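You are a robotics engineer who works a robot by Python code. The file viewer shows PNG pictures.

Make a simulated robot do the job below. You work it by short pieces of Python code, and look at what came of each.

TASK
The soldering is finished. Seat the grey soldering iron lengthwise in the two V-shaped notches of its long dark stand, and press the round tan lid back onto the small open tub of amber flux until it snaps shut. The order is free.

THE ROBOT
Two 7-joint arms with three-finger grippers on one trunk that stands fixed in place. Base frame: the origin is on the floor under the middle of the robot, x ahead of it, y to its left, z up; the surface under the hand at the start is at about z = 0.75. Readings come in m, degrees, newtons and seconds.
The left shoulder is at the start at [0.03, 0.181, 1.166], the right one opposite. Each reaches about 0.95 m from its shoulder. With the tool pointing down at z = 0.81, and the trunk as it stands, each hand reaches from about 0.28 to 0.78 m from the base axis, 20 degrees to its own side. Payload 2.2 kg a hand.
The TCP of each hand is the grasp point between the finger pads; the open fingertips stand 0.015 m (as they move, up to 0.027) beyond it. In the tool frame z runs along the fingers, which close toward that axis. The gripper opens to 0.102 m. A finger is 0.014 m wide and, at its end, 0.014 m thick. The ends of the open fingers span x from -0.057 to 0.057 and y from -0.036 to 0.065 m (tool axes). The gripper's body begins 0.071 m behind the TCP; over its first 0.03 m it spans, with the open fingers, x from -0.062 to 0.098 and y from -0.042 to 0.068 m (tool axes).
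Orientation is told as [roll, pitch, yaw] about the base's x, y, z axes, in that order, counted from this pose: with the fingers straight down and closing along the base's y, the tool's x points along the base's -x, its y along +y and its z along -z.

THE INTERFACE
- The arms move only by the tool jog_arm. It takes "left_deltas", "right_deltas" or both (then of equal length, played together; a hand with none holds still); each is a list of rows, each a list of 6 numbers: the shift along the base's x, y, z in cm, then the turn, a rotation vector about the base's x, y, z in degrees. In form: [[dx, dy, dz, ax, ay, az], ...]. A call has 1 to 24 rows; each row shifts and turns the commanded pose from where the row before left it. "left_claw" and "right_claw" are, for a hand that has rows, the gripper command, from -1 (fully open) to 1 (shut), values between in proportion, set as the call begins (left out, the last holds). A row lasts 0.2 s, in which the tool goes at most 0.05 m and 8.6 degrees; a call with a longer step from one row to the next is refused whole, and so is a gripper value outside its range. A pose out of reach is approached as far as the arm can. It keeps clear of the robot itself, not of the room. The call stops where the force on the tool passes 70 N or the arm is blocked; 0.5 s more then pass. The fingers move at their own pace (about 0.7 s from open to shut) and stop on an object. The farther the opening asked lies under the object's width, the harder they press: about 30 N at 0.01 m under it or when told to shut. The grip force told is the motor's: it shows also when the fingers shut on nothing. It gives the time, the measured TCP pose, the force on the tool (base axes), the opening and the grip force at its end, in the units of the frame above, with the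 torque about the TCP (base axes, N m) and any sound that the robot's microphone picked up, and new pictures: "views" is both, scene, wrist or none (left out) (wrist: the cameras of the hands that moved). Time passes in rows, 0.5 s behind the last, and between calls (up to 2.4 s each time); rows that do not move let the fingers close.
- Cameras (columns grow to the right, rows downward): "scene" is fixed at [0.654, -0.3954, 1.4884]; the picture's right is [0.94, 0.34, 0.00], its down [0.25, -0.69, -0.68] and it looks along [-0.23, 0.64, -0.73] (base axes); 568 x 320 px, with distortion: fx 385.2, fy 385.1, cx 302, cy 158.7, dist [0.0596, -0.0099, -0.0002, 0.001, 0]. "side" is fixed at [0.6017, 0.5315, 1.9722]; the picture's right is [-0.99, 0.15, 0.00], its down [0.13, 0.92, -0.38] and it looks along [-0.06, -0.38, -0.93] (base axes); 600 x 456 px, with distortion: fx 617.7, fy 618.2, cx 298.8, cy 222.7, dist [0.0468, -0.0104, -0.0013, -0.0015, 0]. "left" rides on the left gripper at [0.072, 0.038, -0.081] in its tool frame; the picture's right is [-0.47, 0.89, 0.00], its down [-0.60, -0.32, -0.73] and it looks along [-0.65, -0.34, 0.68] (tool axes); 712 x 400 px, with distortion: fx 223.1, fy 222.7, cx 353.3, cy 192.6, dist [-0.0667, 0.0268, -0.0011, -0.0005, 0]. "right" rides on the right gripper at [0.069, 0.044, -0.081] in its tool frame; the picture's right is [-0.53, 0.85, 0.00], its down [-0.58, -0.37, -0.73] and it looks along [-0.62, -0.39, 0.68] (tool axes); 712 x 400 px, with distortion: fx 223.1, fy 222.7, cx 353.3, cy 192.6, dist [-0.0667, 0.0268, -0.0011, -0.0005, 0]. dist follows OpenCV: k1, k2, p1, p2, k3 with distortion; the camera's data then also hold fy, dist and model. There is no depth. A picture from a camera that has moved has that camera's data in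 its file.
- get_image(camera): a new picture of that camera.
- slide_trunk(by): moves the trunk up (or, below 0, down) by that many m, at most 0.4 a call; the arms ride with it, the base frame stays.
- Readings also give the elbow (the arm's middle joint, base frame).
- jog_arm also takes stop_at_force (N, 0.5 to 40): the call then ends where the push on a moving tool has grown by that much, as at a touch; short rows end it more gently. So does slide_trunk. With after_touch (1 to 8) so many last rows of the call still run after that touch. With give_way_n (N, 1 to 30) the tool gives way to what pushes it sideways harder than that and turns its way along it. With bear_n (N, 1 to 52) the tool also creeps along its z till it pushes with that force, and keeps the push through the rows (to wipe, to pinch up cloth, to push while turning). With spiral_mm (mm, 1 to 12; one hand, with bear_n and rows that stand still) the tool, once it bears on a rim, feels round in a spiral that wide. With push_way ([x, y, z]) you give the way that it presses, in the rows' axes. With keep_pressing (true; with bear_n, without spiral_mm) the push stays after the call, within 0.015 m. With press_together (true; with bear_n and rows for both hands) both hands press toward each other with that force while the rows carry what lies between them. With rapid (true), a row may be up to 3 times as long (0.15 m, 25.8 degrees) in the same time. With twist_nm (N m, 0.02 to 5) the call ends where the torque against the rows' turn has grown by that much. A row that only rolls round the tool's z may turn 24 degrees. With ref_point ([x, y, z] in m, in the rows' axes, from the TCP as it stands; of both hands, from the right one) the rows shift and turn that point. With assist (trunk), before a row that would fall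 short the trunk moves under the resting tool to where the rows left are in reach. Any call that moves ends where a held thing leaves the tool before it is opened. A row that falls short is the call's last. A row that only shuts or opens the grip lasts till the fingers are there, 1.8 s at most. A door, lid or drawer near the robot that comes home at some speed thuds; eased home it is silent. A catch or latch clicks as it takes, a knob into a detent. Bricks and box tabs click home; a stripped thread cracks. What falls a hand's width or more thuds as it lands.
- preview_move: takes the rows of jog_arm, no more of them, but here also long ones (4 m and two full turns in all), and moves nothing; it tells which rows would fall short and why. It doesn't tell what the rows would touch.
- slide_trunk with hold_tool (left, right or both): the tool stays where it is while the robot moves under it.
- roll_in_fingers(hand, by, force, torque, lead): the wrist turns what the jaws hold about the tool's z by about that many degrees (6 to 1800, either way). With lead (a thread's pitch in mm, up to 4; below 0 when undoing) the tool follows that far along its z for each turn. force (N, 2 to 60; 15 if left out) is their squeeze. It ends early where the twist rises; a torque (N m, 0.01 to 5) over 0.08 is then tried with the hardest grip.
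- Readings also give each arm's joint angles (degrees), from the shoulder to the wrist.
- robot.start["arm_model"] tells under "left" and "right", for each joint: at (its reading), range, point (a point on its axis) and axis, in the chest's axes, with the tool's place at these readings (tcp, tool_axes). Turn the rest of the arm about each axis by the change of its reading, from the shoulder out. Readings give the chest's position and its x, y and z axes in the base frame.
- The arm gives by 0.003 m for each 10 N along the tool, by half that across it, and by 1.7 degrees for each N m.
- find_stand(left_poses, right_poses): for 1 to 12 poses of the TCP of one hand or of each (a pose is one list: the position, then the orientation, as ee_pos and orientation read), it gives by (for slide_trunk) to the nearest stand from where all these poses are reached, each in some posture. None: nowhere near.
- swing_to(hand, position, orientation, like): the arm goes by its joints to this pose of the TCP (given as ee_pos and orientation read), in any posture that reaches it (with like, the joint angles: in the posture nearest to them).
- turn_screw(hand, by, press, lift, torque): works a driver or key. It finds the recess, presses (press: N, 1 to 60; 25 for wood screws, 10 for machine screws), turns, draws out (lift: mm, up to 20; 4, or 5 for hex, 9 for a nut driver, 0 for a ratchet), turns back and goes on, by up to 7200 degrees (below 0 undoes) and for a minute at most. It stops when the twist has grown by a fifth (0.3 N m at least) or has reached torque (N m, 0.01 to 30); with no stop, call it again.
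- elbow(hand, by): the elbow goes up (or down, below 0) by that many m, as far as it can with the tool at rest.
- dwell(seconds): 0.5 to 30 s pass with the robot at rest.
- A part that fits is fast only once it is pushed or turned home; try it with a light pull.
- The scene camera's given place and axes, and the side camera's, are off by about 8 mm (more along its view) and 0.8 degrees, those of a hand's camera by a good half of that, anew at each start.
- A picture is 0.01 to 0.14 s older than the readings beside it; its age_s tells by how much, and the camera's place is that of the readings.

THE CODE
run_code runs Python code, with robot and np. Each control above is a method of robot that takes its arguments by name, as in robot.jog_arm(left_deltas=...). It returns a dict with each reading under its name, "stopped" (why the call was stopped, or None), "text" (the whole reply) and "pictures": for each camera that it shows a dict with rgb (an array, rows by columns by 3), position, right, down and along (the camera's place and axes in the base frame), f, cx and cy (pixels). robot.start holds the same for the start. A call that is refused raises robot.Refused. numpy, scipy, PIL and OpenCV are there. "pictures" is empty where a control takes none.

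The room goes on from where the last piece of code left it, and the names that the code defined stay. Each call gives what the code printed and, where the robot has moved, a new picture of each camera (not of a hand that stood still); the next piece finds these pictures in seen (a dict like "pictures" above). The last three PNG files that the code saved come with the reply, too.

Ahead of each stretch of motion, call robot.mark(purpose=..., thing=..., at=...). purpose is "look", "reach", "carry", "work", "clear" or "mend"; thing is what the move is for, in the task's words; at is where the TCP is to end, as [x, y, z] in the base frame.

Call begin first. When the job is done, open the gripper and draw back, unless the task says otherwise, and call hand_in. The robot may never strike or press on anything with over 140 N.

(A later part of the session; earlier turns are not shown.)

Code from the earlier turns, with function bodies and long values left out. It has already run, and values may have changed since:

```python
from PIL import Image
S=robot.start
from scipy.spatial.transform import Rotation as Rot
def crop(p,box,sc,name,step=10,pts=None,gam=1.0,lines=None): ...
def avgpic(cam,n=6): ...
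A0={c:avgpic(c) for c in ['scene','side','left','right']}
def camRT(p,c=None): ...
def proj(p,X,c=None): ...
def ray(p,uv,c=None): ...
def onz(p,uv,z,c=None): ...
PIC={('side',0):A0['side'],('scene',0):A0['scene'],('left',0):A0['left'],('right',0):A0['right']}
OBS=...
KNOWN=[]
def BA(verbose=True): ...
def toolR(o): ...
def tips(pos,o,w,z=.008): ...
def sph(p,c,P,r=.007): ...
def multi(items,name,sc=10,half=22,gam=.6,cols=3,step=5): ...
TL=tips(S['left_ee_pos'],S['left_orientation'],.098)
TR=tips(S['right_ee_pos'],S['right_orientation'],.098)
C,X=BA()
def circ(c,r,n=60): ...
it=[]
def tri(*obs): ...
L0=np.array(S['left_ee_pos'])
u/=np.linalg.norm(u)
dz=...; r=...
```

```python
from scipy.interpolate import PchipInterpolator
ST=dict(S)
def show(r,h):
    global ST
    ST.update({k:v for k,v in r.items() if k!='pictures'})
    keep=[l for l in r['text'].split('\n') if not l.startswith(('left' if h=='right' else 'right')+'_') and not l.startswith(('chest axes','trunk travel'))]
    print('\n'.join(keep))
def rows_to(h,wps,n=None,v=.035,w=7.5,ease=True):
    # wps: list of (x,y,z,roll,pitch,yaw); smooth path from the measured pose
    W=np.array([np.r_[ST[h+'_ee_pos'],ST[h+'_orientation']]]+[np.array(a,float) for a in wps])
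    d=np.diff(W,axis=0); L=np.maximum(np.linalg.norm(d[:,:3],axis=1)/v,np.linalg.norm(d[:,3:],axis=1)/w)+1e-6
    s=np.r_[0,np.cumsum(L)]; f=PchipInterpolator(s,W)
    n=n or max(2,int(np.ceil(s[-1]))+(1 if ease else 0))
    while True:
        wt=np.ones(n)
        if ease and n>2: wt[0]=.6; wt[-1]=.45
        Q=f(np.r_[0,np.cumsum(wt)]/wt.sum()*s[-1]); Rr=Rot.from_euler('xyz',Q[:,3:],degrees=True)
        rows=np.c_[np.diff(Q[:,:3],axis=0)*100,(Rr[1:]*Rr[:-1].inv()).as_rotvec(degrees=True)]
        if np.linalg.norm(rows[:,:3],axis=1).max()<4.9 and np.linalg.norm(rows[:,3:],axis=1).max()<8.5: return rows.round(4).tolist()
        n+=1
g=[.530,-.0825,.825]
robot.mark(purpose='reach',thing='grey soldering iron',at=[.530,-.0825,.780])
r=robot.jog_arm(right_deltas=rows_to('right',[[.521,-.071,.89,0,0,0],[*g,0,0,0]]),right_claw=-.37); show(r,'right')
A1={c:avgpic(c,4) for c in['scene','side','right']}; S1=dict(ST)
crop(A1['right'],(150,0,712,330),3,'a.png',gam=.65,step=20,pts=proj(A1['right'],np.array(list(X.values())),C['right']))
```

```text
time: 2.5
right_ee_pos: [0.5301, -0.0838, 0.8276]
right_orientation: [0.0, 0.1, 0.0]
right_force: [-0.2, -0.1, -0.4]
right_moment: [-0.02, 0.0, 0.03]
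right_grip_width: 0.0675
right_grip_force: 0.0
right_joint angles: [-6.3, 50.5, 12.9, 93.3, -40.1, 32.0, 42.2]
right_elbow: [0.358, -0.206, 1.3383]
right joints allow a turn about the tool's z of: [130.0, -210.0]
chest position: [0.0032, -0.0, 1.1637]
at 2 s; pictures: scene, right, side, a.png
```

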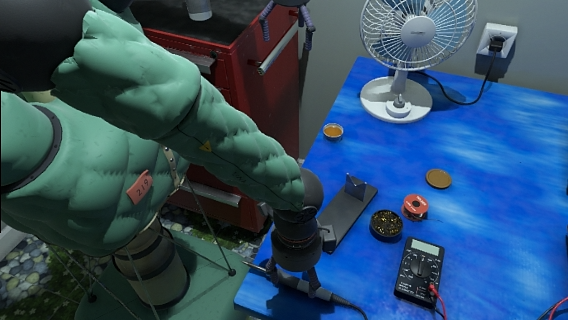

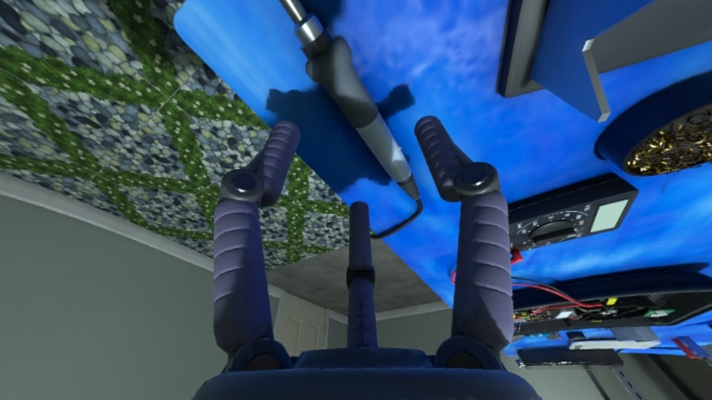

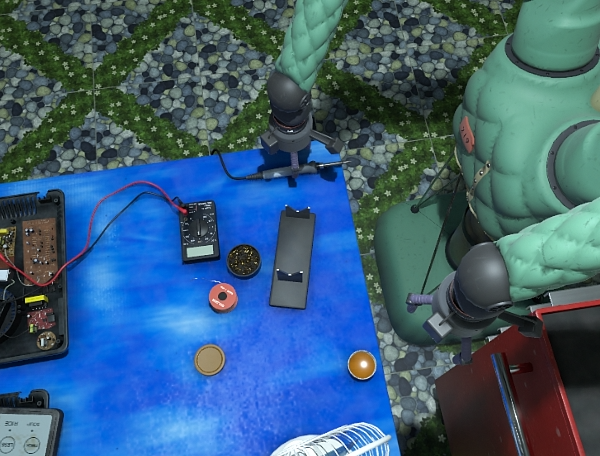

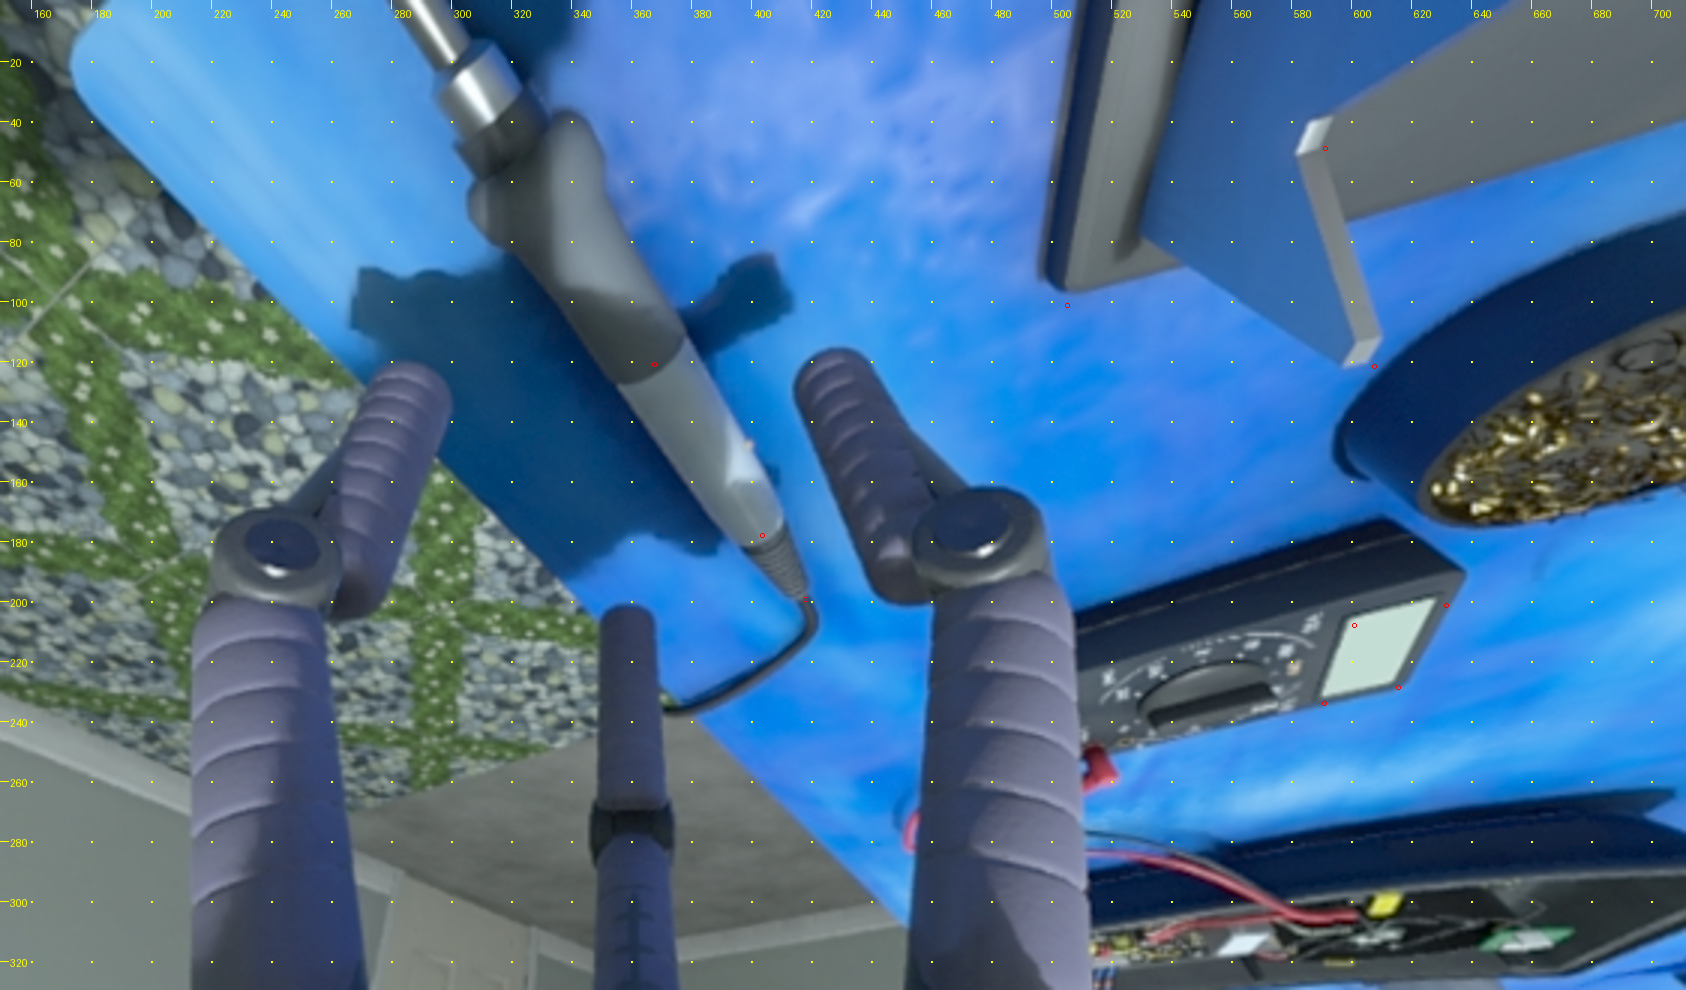

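```python
q=robot.get_image(camera='right'); print(q['text']); print(A1['right']['position'])
PIC[('right',1)]=A1['right']
OBS[('right',1)]=dict(n1b=(587.5,44.7),n1p=(603.3,116.7),s2=(503,97.5),g0=(366.3,119.5),g1=(404,177.7),boot=(416,197.5),l1=(589.7,232.3),l4=(613.7,226.7),l3=(628,198.5),l2=(598.5,205.3))
C,X=BA()
for nm,a,b in[('flare',(307,72),(346,42)),('neck',(325,87),(354,66)),('g0',(355,127),(377.7,112)),('g1',(397.5,182),(410.5,173.5)),('nut',(298,36),(320,22)),('shaft',(289,8),(299.5,1.5))]:
    t,d=ray(A1['right'],[a,b],C['right']); m=d.sum(0); m/=np.linalg.norm(m); s=(X['g0'][2]-t[2])/m[2]; print(nm,(t+s*m).round(4),round(s*np.linalg.norm(d[0]-d[1]),4))
multi([(A1['scene'],(298,280)),(A1['side'],(292,165))],'a.png',sc=11,half=32,cols=2)
```

```text
taken
[ 0.461  -0.0398  0.9097]
side [ 0.4 -2.2  6.5] [-0.39 -0.19  0.4 ]
scene [ 6.4 -3.8  6.7] [-0.44 -0.93 -0.53]
left [ 0.7  0.9 -6.1] [ 0.29 -0.25 -0.15]
right [-4.1  0.1 -0.2] [ 0.72  0.   -0.09]
boot [ 0.6321 -0.0773  0.7584]
g0 [ 0.5284 -0.0768  0.7645]
g1 [ 0.5952 -0.0769  0.7625]
l1 [0.7707 0.0717 0.7764]
l2 [0.7172 0.0725 0.7761]
l3 [0.7173 0.0925 0.7767]
l4 [0.7711 0.0919 0.7761]
lid [0.7484 0.2992 0.7564]
n1b [0.535  0.0331 0.7946]
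n1m [0.5133 0.0392 0.8194]
n1p [0.5575 0.0272 0.8185]
n2b [0.5717 0.1681 0.8049]
n2m [0.5492 0.1742 0.8293]
n2p [0.5938 0.1623 0.8293]
s1 [0.4965 0.03   0.7595]
s2 [0.5657 0.0104 0.7601]
s3 [0.6191 0.2101 0.7603]
s4 [0.5495 0.2292 0.7604]
spool [0.7086 0.1841 0.7804]
tip [ 0.4011 -0.0759  0.7693]
tub [0.4606 0.3564 0.7739]
('side', 0) {'n1p': [0.1, 0.3], 'n1b': [0.3, 0.1], 'n1m': [-0.1, 0.0], 'n2p': [-0.2, -0.2], 'n2b': [-0.1, -0.1], 'n2m': [-0.0, 0.1], 'tip': [-0.3, -0.0], 'g0': [-0.2, -0.1], 'g1': [-0.0, -0.1], 'boot': [0.1, -0.1], 'spool': [0.1, 0.0], 'lid': [-0.2, -0.1], 'tub': [-0.1, -0.1], 'l1': [-0.2, 0.0], 'l2': [0.0, 0.2], 'l3': [0.2, 0.1], 'l4': [-0.0, 0.1], 's1': [0.2, 0.3], 's2': [0.5, -0.1], 's3': [-0.2, 0.0], 's4': [-0.0, 0.0]}
('scene', 0) {'n1p': [0.1, 0.2], 'n1b': [0.2, 0.0], 'n2m': [-0.0, 0.0], 'n2b': [0.2, -0.1], 'n2p': [0.0, 0.0], 'tip': [-1.0, -0.1], 'g0': [0.4, -0.1], 'g1': [0.7, -0.4], 'boot': [-0.1, 0.3], 'spool': [-0.0, -0.2], 'lid': [-0.2, -0.1], 'tub': [0.0, -0.1], 'l3': [0.1, 0.5], 'l4': [-0.1, 0.2], 'l1': [-0.2, 0.1], 'l2': [-0.1, 0.2], 's1': [0.1, -0.1], 's2': [0.2, 0.3], 's3': [-0.2, -0.1]}
('right', 0) {'n1m': [-0.1, -0.2], 'n1b': [-0.4, -0.6], 'n1p': [-0.3, -0.5], 'n2b': [-0.1, -0.3], 'n2p': [-0.1, -0.6], 'tip': [0.6, 0.0], 'g0': [-1.4, -0.1], 'g1': [-0.3, 0.4], 'boot': [-0.3, -0.1], 'spool': [-0.3, 0.2], 's1': [-0.2, 0.6], 's2': [0.3, -0.9]}
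('left', 0) {'tub': [0.1, -0.3], 'lid': [0.3, -0.5], 'spool': [0.3, -0.1], 'n1p': [-0.5, -0.4], 'n1m': [0.0, 0.3], 'n2p': [0.4, 0.8], 'n2m': [-0.2, 0.1], 's4': [-0.1, 0.0], 's3': [-0.0, -0.1], 's1': [-0.9, -0.3]}
('right', 1) {'n1b': [0.1, 0.3], 'n1p': [0.1, 0.4], 's2': [0.1, 0.6], 'g0': [0.1, -0.2], 'g1': [-0.6, -0.6], 'boot': [0.8, 0.1], 'l1': [0.1, 0.0], 'l4': [0.2, 0.1], 'l3': [0.2, 0.2], 'l2': [0.1, 0.2]}
flare [ 0.4815 -0.0769  0.7645] 0.028
neck [ 0.4946 -0.0766  0.7645] 0.0216
g0 [ 0.5285 -0.077   0.7645] 0.0188
g1 [ 0.5944 -0.0764  0.7645] 0.0135
nut [ 0.4653 -0.0764  0.7645] 0.0139
shaft [ 0.4533 -0.076   0.7645] 0.0062
at 2 s; pictures: a.png
```

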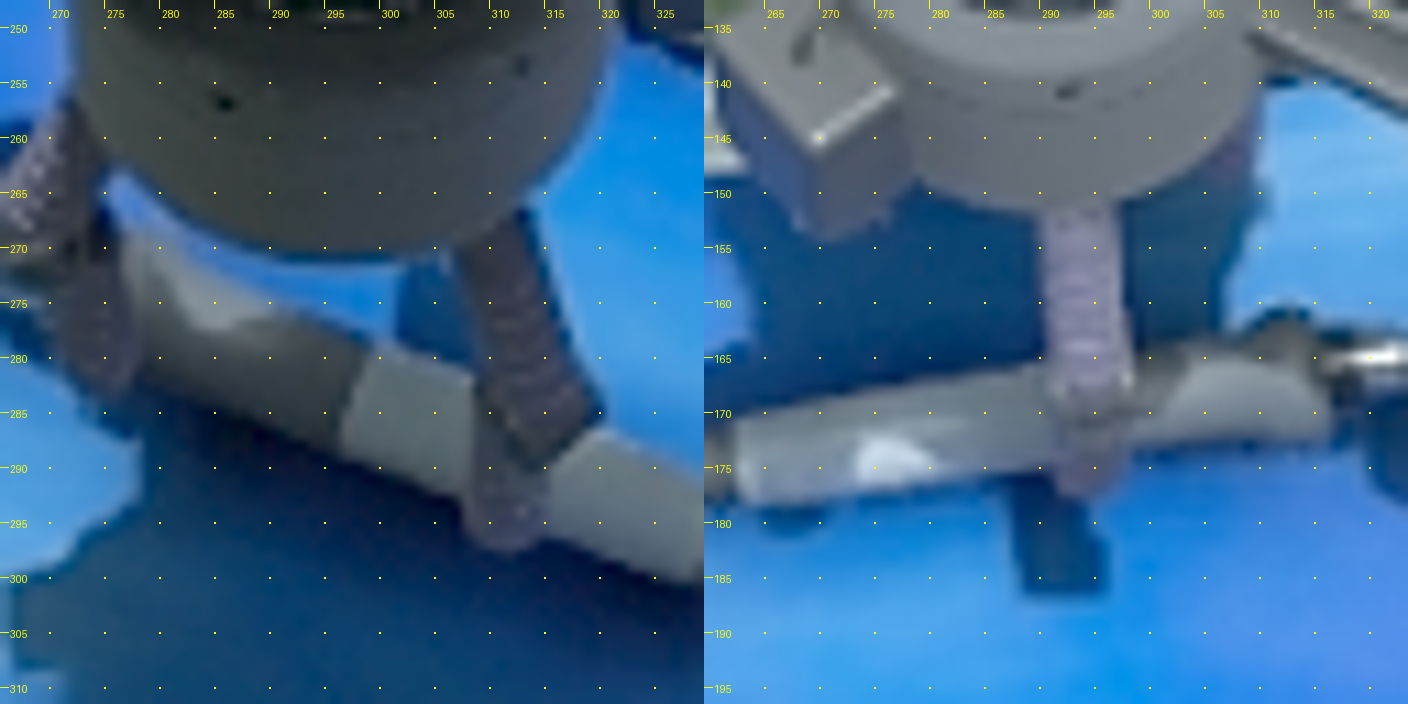

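```python
r=robot.jog_arm(right_deltas=rows_to('right',[[.529,-.0826,.780,0,0,0]],n=4)); show(r,'right')
if abs(r['right_force'][2])<4:
    r=robot.jog_arm(right_deltas=[[0]*6],right_claw=1); show(r,'right')
```

```text
time: 3.7
right_ee_pos: [0.5267, -0.0826, 0.7805]
right_orientation: [0.0, -0.1, 0.0]
right_force: [0.0, -0.8, 1.0]
right_moment: [0.05, 0.02, -0.01]
right_grip_width: 0.0675
right_grip_force: 0.2
right_joint angles: [-4.6, 55.0, 15.5, 89.8, -45.3, 28.7, 46.4]
right_elbow: [0.3694, -0.2019, 1.2999]
right joints allow a turn about the tool's z of: [130.0, -220.0]
chest position: [0.0033, -0.0, 1.1637]
time: 5.1
right_ee_pos: [0.5269, -0.0829, 0.7803]
right_orientation: [-0.1, 0.0, 0.0]
right_force: [-0.1, 0.4, 0.3]
right_mean force: [0.01, -0.09, -0.1]
right_moment: [-0.03, 0.01, -0.01]
right_grip_width: 0.0272
right_grip_force: 30.0
right_joint angles: [-4.6, 55.2, 15.4, 89.6, -45.2, 28.9, 46.3]
right_elbow: [0.3717, -0.2005, 1.3031]
right joints allow a turn about the tool's z of: [130.0, -220.0]
chest position: [0.0033, -0.0, 1.1637]
at 5 s; pictures: scene, right, side
```

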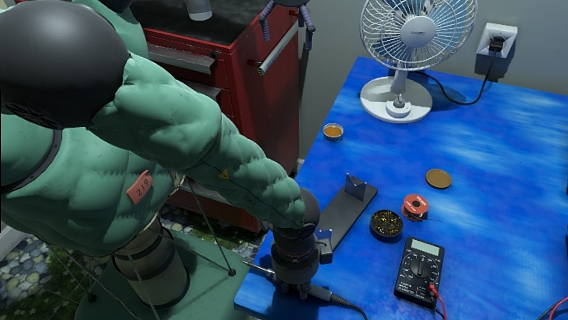

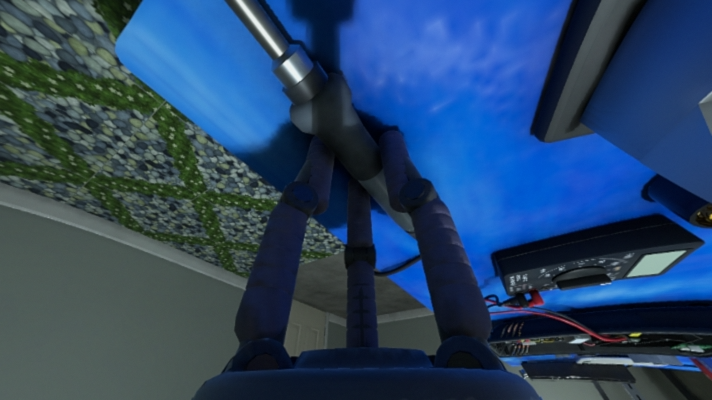

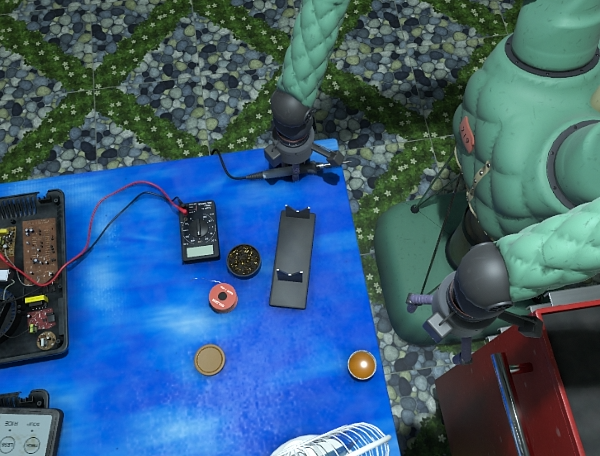

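```python
A2={c:avgpic(c,4) for c in['scene','side','right']}; S2=dict(ST)
robot.mark(purpose='carry',thing='grey soldering iron',at=[.546,.091,.823])
r=robot.jog_arm(right_deltas=rows_to('right',[[.528,-.081,.82,0,0,-2],[.536,-.02,.865,0,0,-50]])); show(r,'right')
```

```text
time: 7.9
right_ee_pos: [0.5381, -0.02, 0.8639]
right_orientation: [0.0, -0.3, -50.1]
right_force: [0.0, -0.2, -1.2]
right_moment: [0.02, 0.02, 0.0]
right_grip_width: 0.0272
right_grip_force: 29.4
right_joint angles: [-14.0, 48.7, 16.8, 87.0, -33.7, 37.1, 92.9]
right_elbow: [0.3443, -0.1647, 1.3494]
right joints allow a turn about the tool's z of: [80.0, -260.0]
chest position: [0.0033, 0.0002, 1.1637]
at 8 s; pictures: scene, right, side
```

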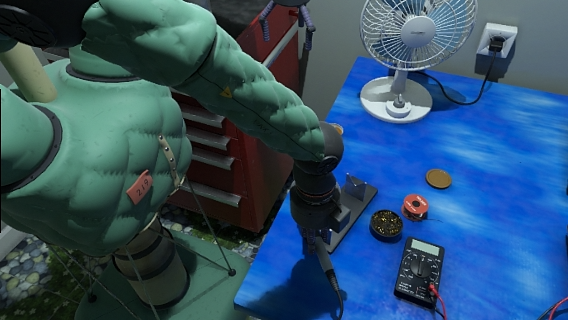

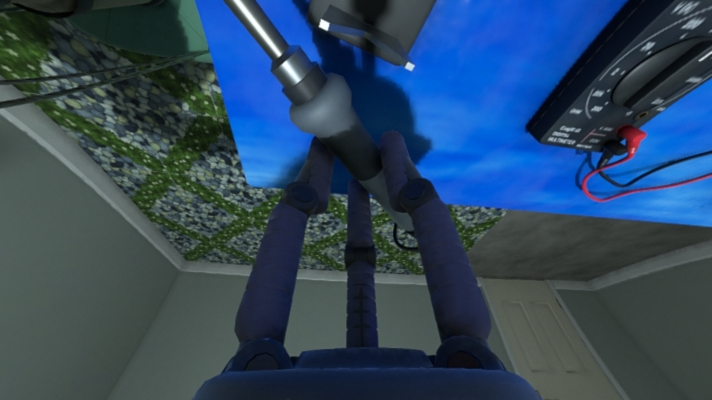

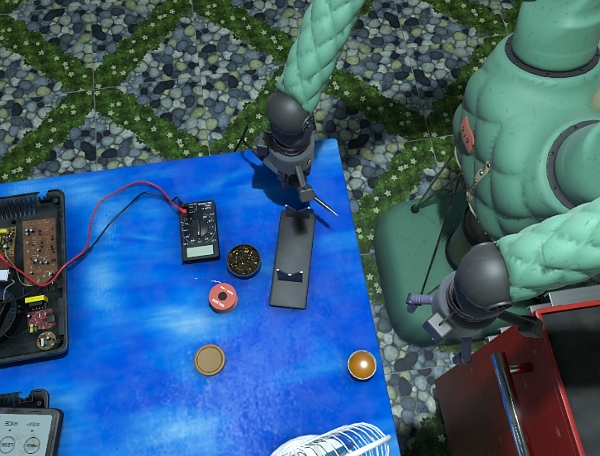

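```python
A3={c:avgpic(c,4) for c in['scene','side','right']}; S3=dict(ST)
r=robot.jog_arm(right_deltas=rows_to('right',[[.544,.076,.864,0,-1.2,-99],[.5446,.0875,.848,0,-1.3,-104.8]])); show(r,'right')
A4={c:avgpic(c,4) for c in['scene','side','right']}; S4=dict(ST)
pts=np.array(list(X.values()))
multi([(A4['scene'],(335,205),proj(A4['scene'],pts,C['scene'])),(A4['side'],(293,240),proj(A4['side'],pts,C['side']))],'a.png',sc=6,half=65,cols=2,step=10)
crop(A3['right'],(210,0,460,120),6,'b.png',gam=.7,pts=proj(A3['right'],pts,C['right']))
```

```text
time: 10.3
right_ee_pos: [0.5446, 0.089, 0.8459]
right_orientation: [0.2, -1.2, -104.6]
right_force: [-0.3, -0.4, -0.7]
right_moment: [0.04, -0.02, 0.03]
right_grip_width: 0.0272
right_grip_force: 30.1
right_joint angles: [-23.9, 58.5, 18.9, 72.1, -29.0, 43.1, 151.9]
right_elbow: [0.3494, -0.0851, 1.3081]
right joints allow a turn about the tool's z of: [20.0, -320.0]
chest position: [0.0042, 0.0015, 1.165]
at 10 s; pictures: scene, right, side, a.png, b.png
```

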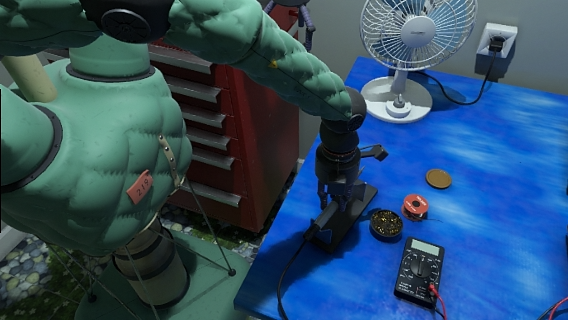

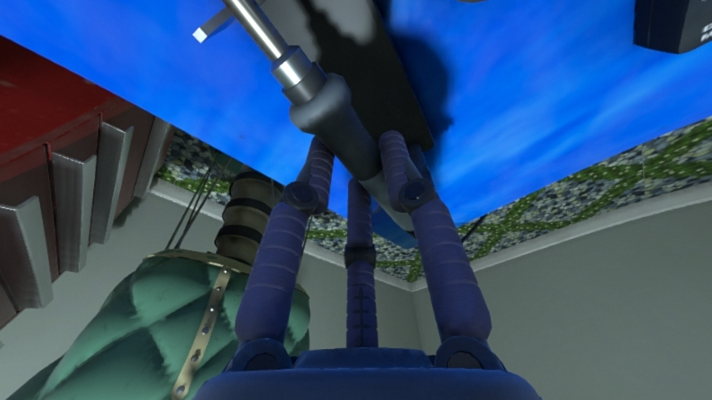

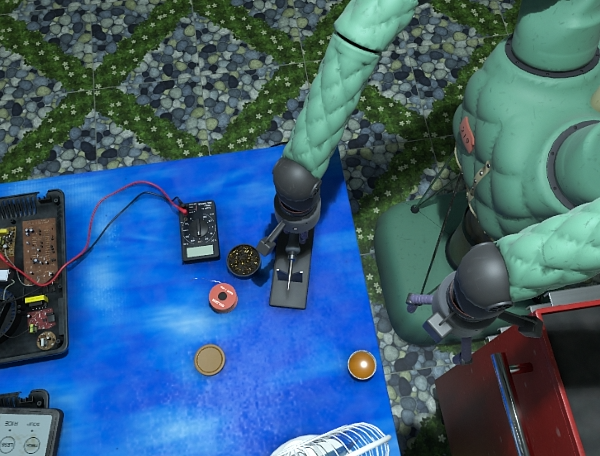

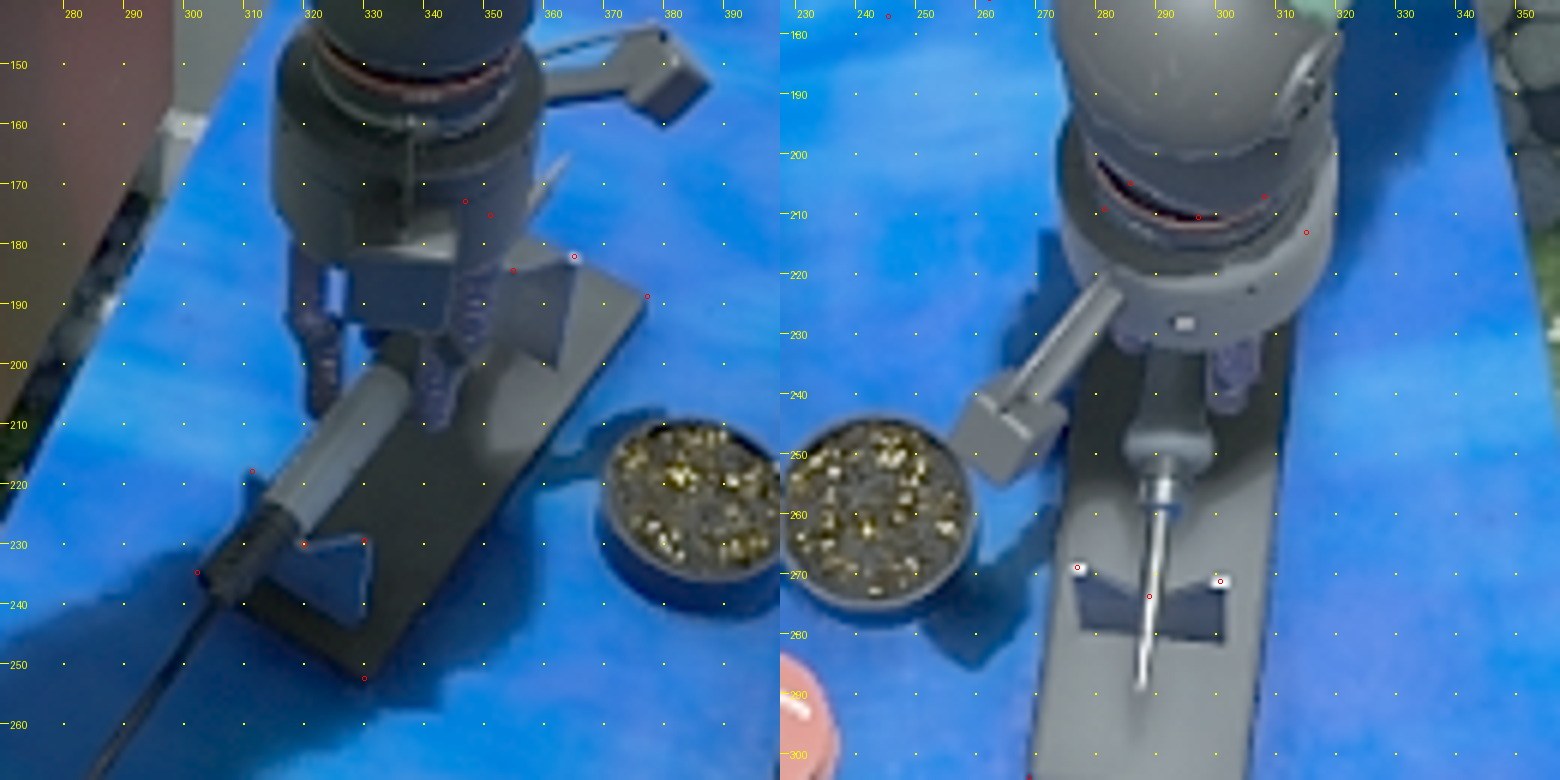

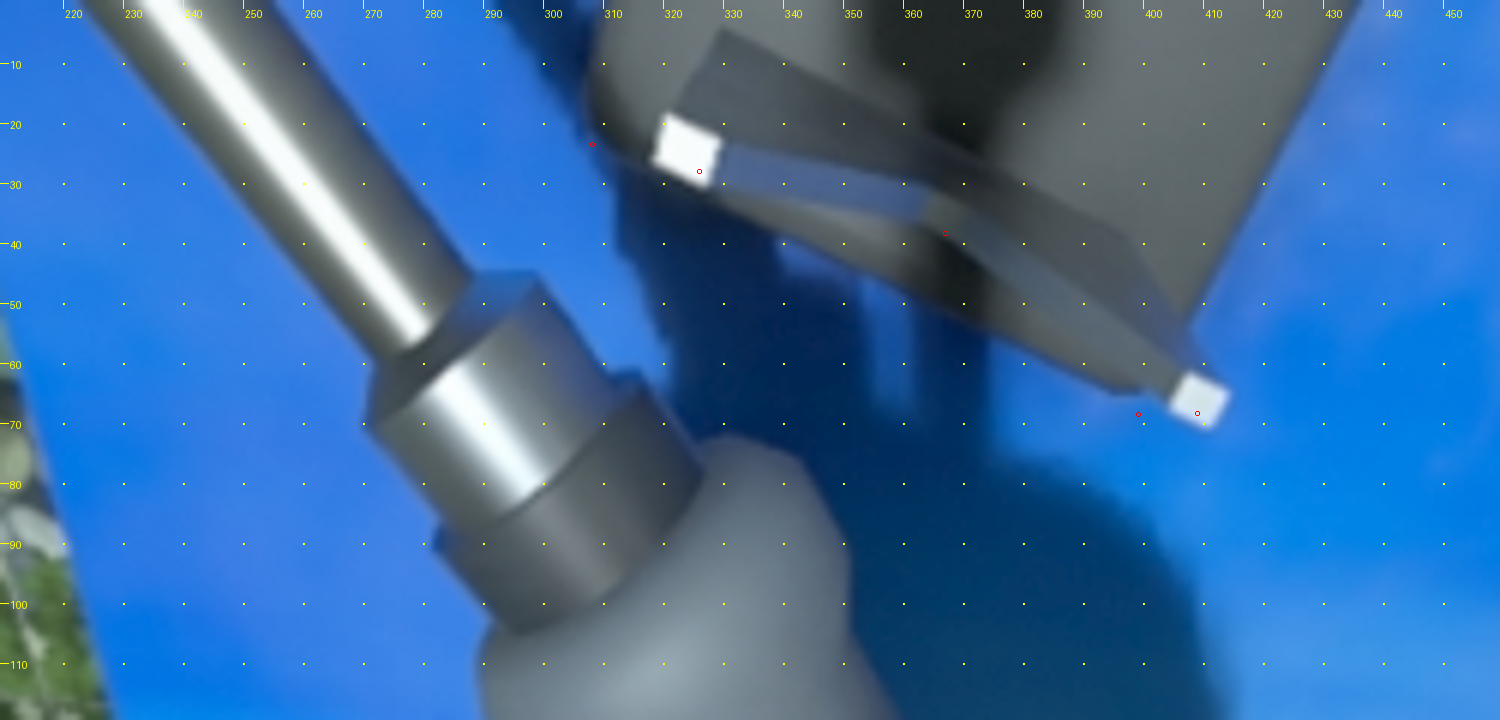

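```python
PIC[('right',3)]=A3['right']; OBS[('right',3)]=dict(n1m=(323.9,24.4),n1p=(409.3,66.1),n1b=(366.3,35))
PIC[('right',4)]=A4['right']; OBS[('right',4)]=dict(n2m=(199.5,35))
C,X=BA(False)
for n in['n1b','n2b','lid','tub','g0']: print(n,X[n].round(4))
dv=X['n2b']-X['n1b']; dv[2]=0; dv/=np.linalg.norm(dv); lat=np.array([dv[1],-dv[0],0])
def rel(P): P=P-X['n1b']; return np.array([P@dv,P@lat,P[2]]).round(4)
tp=tri((A4['side'],(287.5,289.7),C['side']),(A4['scene'],(364.5,164.5),C['scene'])); print('tip',tp,rel(tp),rel(X['n2b']))
for z in(.826,.829,.832): print('g1',rel(onz(A4['scene'],[(317.2,225.5)],z,C['scene'])[0]),'nut',rel(onz(A4['side'],[(290.7,259.5)],z,C['side'])[0]),'g0',rel(onz(A4['scene'],[(334,203)],z,C['scene'])[0]))
print(rel(np.array(ST['right_ee_pos'])))
```

```text
n1b [0.5362 0.0341 0.7941]
n2b [0.5729 0.1693 0.8045]
lid [0.7499 0.3011 0.7563]
tub [0.4614 0.3579 0.7734]
g0 [ 0.5299 -0.0758  0.7639]
tip [0.58099917 0.20881911 0.83473481] [ 0.1804 -0.0025  0.0406] [ 0.1401 -0.      0.0104]
g1 [-0.0115 -0.0006  0.0319] nut [ 0.1171 -0.0008  0.0319] g0 [ 0.0551 -0.0034  0.0319]
g1 [-0.0132  0.0004  0.0349] nut [ 0.1181 -0.001   0.0349] g0 [ 0.0531 -0.0023  0.0349]
g1 [-0.0148  0.0014  0.0379] nut [ 0.119  -0.0012  0.0379] g0 [ 0.0512 -0.0013  0.0379]
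[ 0.0552 -0.0063  0.0518]
at 10 s; pictures: none, as the robot has not moved
```

```python
rows=[[.10,-.03,-1.0,0,0,-.5],[0,0,-.8,0,0,0]]+[[0,0,-.2,0,0,0]]+[[0,0,-.1,0,0,0]]*9
r=robot.jog_arm(right_deltas=rows,stop_at_force=2); show(r,'right')
A5={c:avgpic(c,4) for c in['scene','side','right']}; S5=dict(ST)
pts=np.array(list(X.values()))
multi([(A5['scene'],(335,205),proj(A5['scene'],pts,C['scene'])),(A5['side'],(293,255),proj(A5['side'],pts,C['side']))],'a.png',sc=8,half=48,cols=2,step=10)
```

```text
time: 12.8
right_ee_pos: [0.5455, 0.0894, 0.8269]
right_orientation: [0.3, -1.3, -105.1]
right_force: [0.3, -1.0, -0.7]
right_moment: [-0.01, -0.04, 0.1]
right_grip_width: 0.0272
right_grip_force: 30.2
right_joint angles: [-23.2, 62.5, 15.6, 73.0, -30.2, 41.7, 153.3]
right_elbow: [0.3592, -0.079, 1.2984]
right joints allow a turn about the tool's z of: [20.0, -320.0]
chest position: [0.0033, 0.002, 1.1667]
stopped in row 8 (right hand): the force on the tool changed by as much as was asked; the commanded pose now lies on the row's line, as far along as the tool got
at 13 s; pictures: scene, right, side, a.png
```

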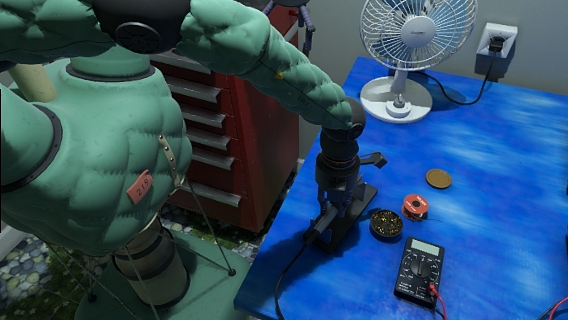

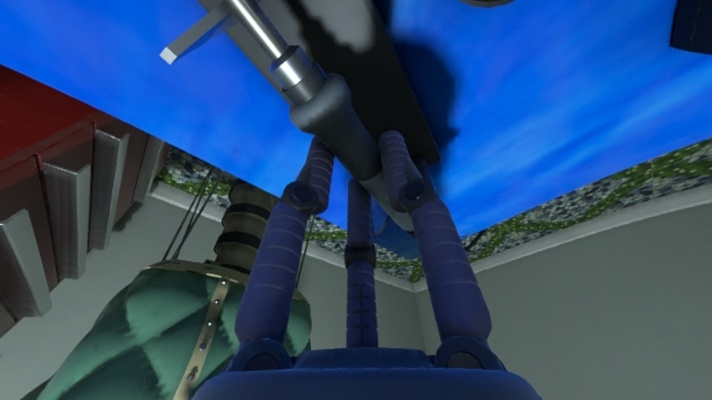

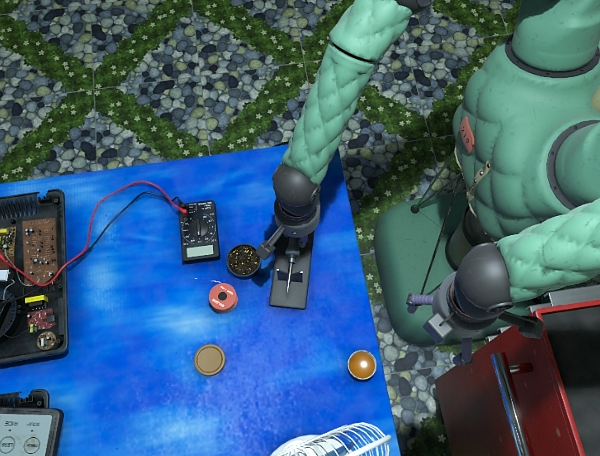

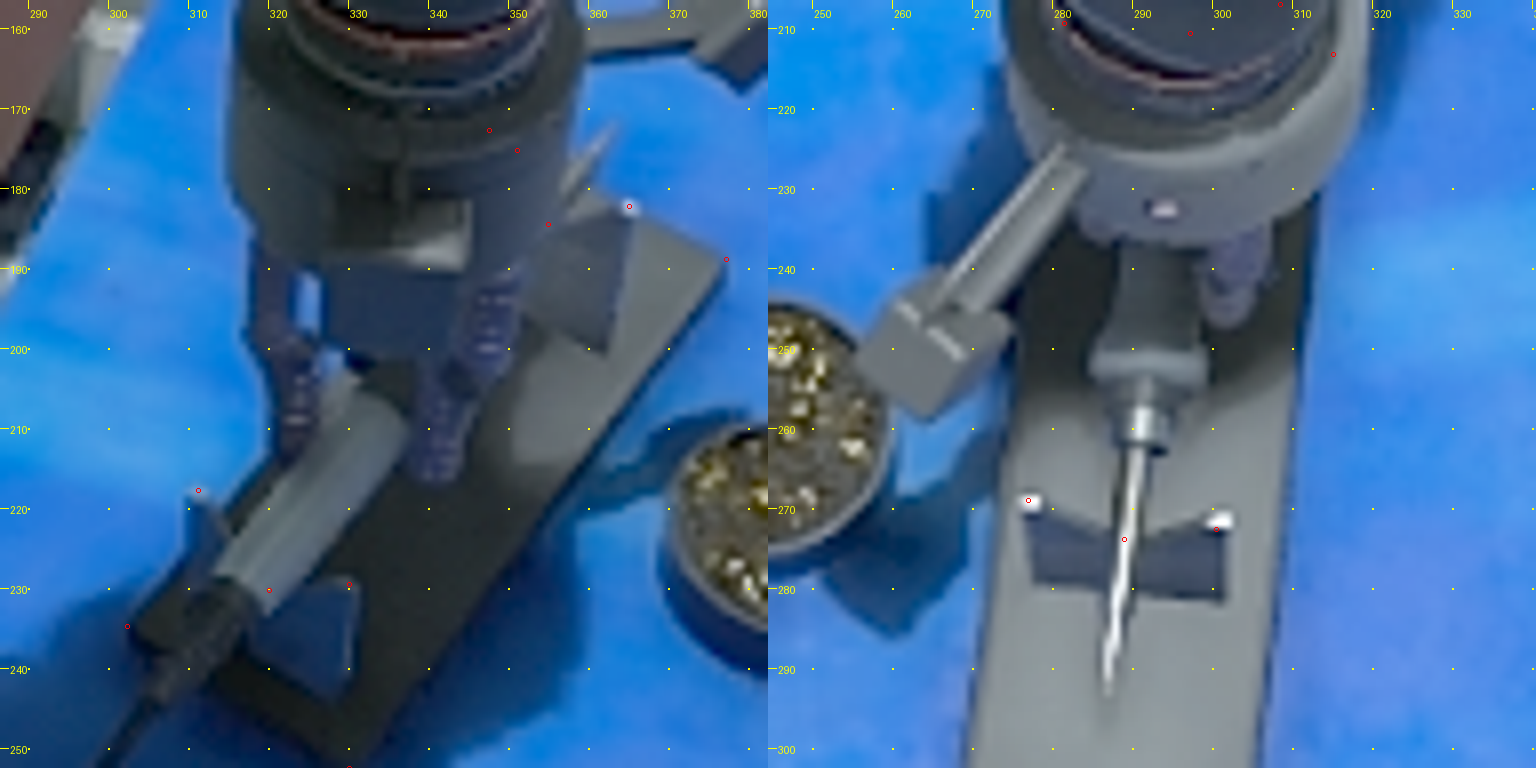

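```python
tp=tri((A5['side'],(286.8,293.5),C['side']),(A5['scene'],(363.5,171.3),C['scene'])); print('tip',tp,rel(tp))
r=robot.jog_arm(right_deltas=[[0,0,-.1,0,0,0]]*5+[[0]*6]*3,stop_at_force=3.5); show(r,'right')
A5={c:avgpic(c,4) for c in['scene','side','right']}; S5=dict(ST)
multi([(A5['scene'],(335,205)),(A5['side'],(293,255))],'a.png',sc=8,half=48,cols=2,step=10)
crop(A5['right'],(140,0,340,100),6,'b.png',gam=.7,pts=proj(A5['right'],pts,C['right']))
```

```text
tip [0.58218895 0.20935043 0.81080626] [ 0.1812 -0.0015  0.0167]
time: 14.4
right_ee_pos: [0.5455, 0.0893, 0.8255]
right_orientation: [0.2, -1.3, -105.2]
right_force: [0.4, -0.3, -0.5]
right_moment: [-0.03, -0.02, 0.05]
right_grip_width: 0.0272
right_grip_force: 29.3
right_joint angles: [-23.1, 62.6, 15.7, 72.8, -30.1, 41.7, 153.3]
right_elbow: [0.3594, -0.0792, 1.2948]
right joints allow a turn about the tool's z of: [20.0, -320.0]
chest position: [0.0033, 0.002, 1.1667]
stopped in row 5 (right hand): the force on the tool changed by as much as was asked; the commanded pose now lies on the row's line, as far along as the tool got
at 14 s; pictures: scene, side, a.png, b.png
```

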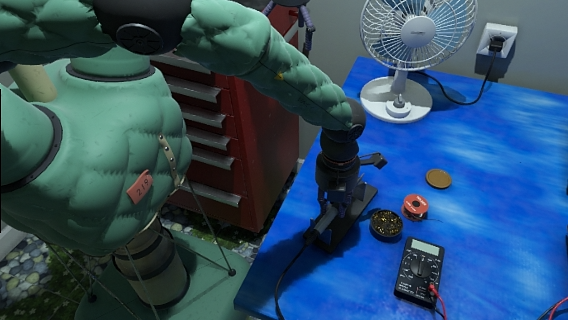

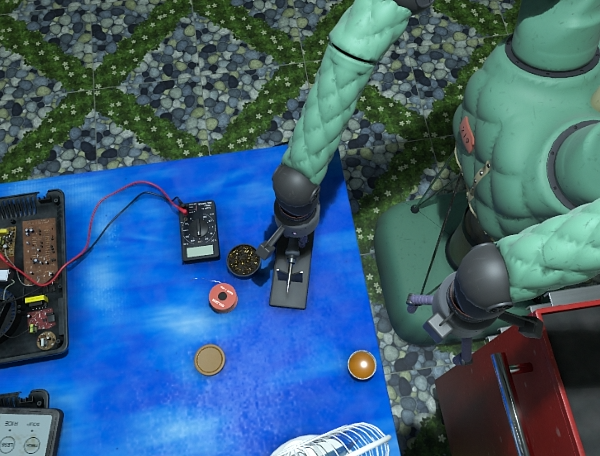

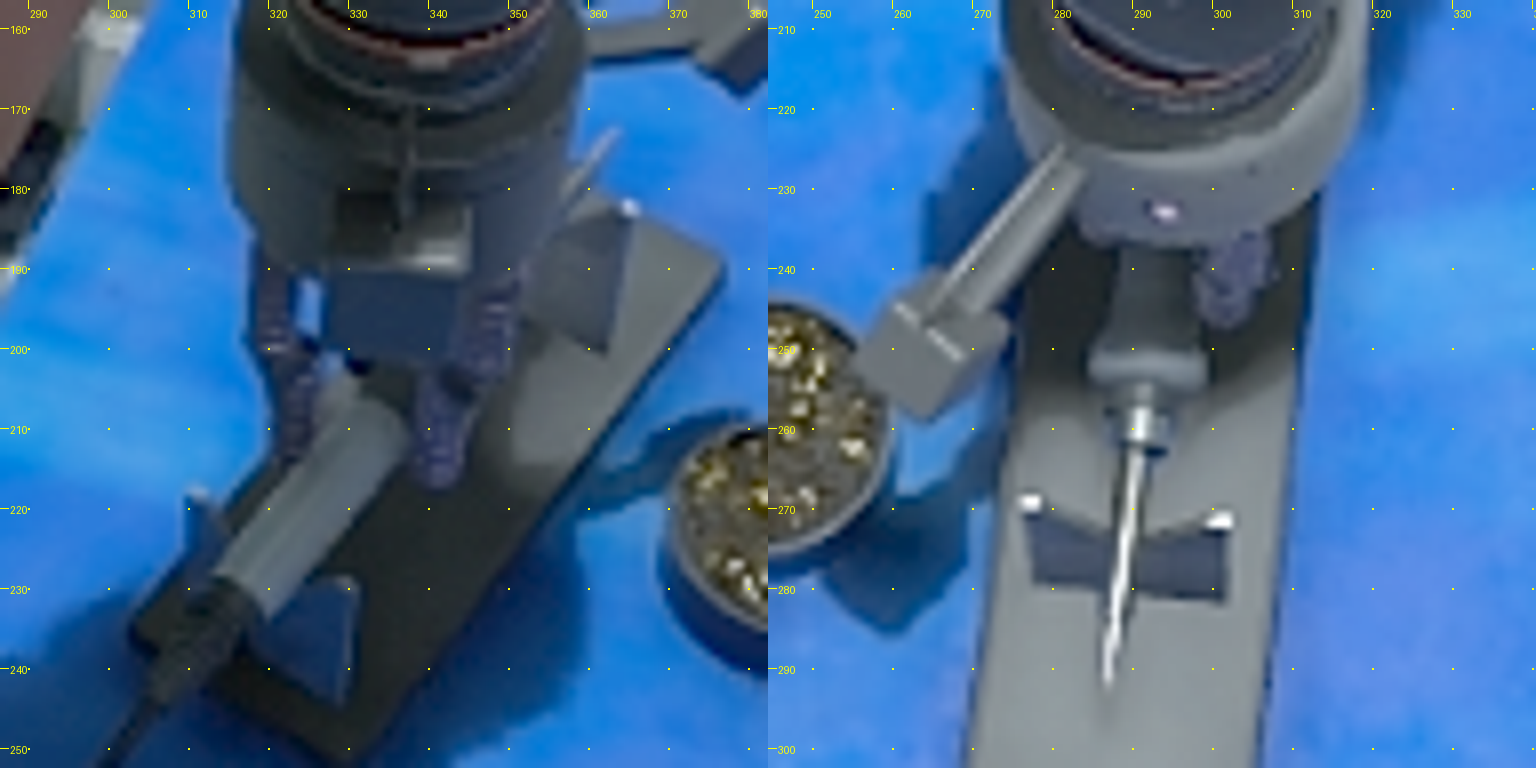

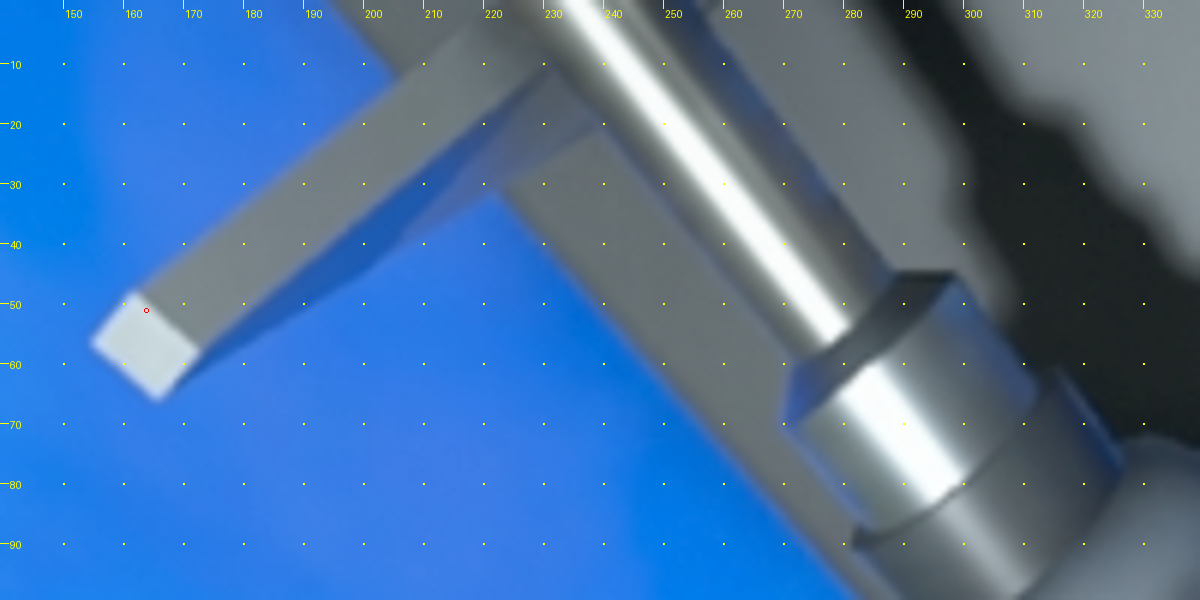

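```python
robot.mark(purpose='clear',thing='grey soldering iron',at=[.47,-.07,1.0])
r=robot.jog_arm(right_deltas=[[0]*6],right_claw=-.2); show(r,'right')
B=avgpic('scene',2)
r=robot.jog_arm(right_deltas=rows_to('right',[[.5452,.0885,.87,0,-1,-105],[.525,.045,.945,0,0,-93],[.47,-.07,1.0,0,0,-70]],v=.04)); show(r,'right')
A6={c:avgpic(c,4) for c in['scene','side','right']}; S6=dict(ST)
multi([(A6['scene'],(335,205)),(A6['side'],(293,245))],'a.png',sc=6,half=66,cols=2,step=10,gam=.75)
```

```text
time: 15.3
right_ee_pos: [0.5439, 0.0882, 0.8253]
right_orientation: [0.1, -1.4, -105.2]
right_force: [-0.2, -0.1, 0.3]
right_mean force: [0.3, -0.07, 0.03]
right_moment: [0.01, 0.05, -0.03]
right_grip_width: 0.0592
right_grip_force: 0.0
right_joint angles: [-23.2, 62.6, 15.7, 72.9, -30.1, 41.8, 153.3]
right_elbow: [0.3586, -0.0783, 1.2987]
right joints allow a turn about the tool's z of: [20.0, -320.0]
chest position: [0.0032, 0.0021, 1.1667]
time: 17.6
right_ee_pos: [0.4696, -0.0705, 0.9993]
right_orientation: [0.4, 0.5, -70.0]
right_force: [0.8, 0.1, 0.0]
right_moment: [0.01, 0.01, -0.03]
right_grip_width: 0.0592
right_grip_force: 0.0
right_joint angles: [-15.7, 24.2, 16.5, 105.0, -28.1, 43.0, 107.8]
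right_elbow: [0.2497, -0.2218, 1.457]
right joints allow a turn about the tool's z of: [60.0, -280.0]
chest position: [0.0023, 0.0002, 1.1652]
at 18 s; pictures: scene, right, side, a.png
```

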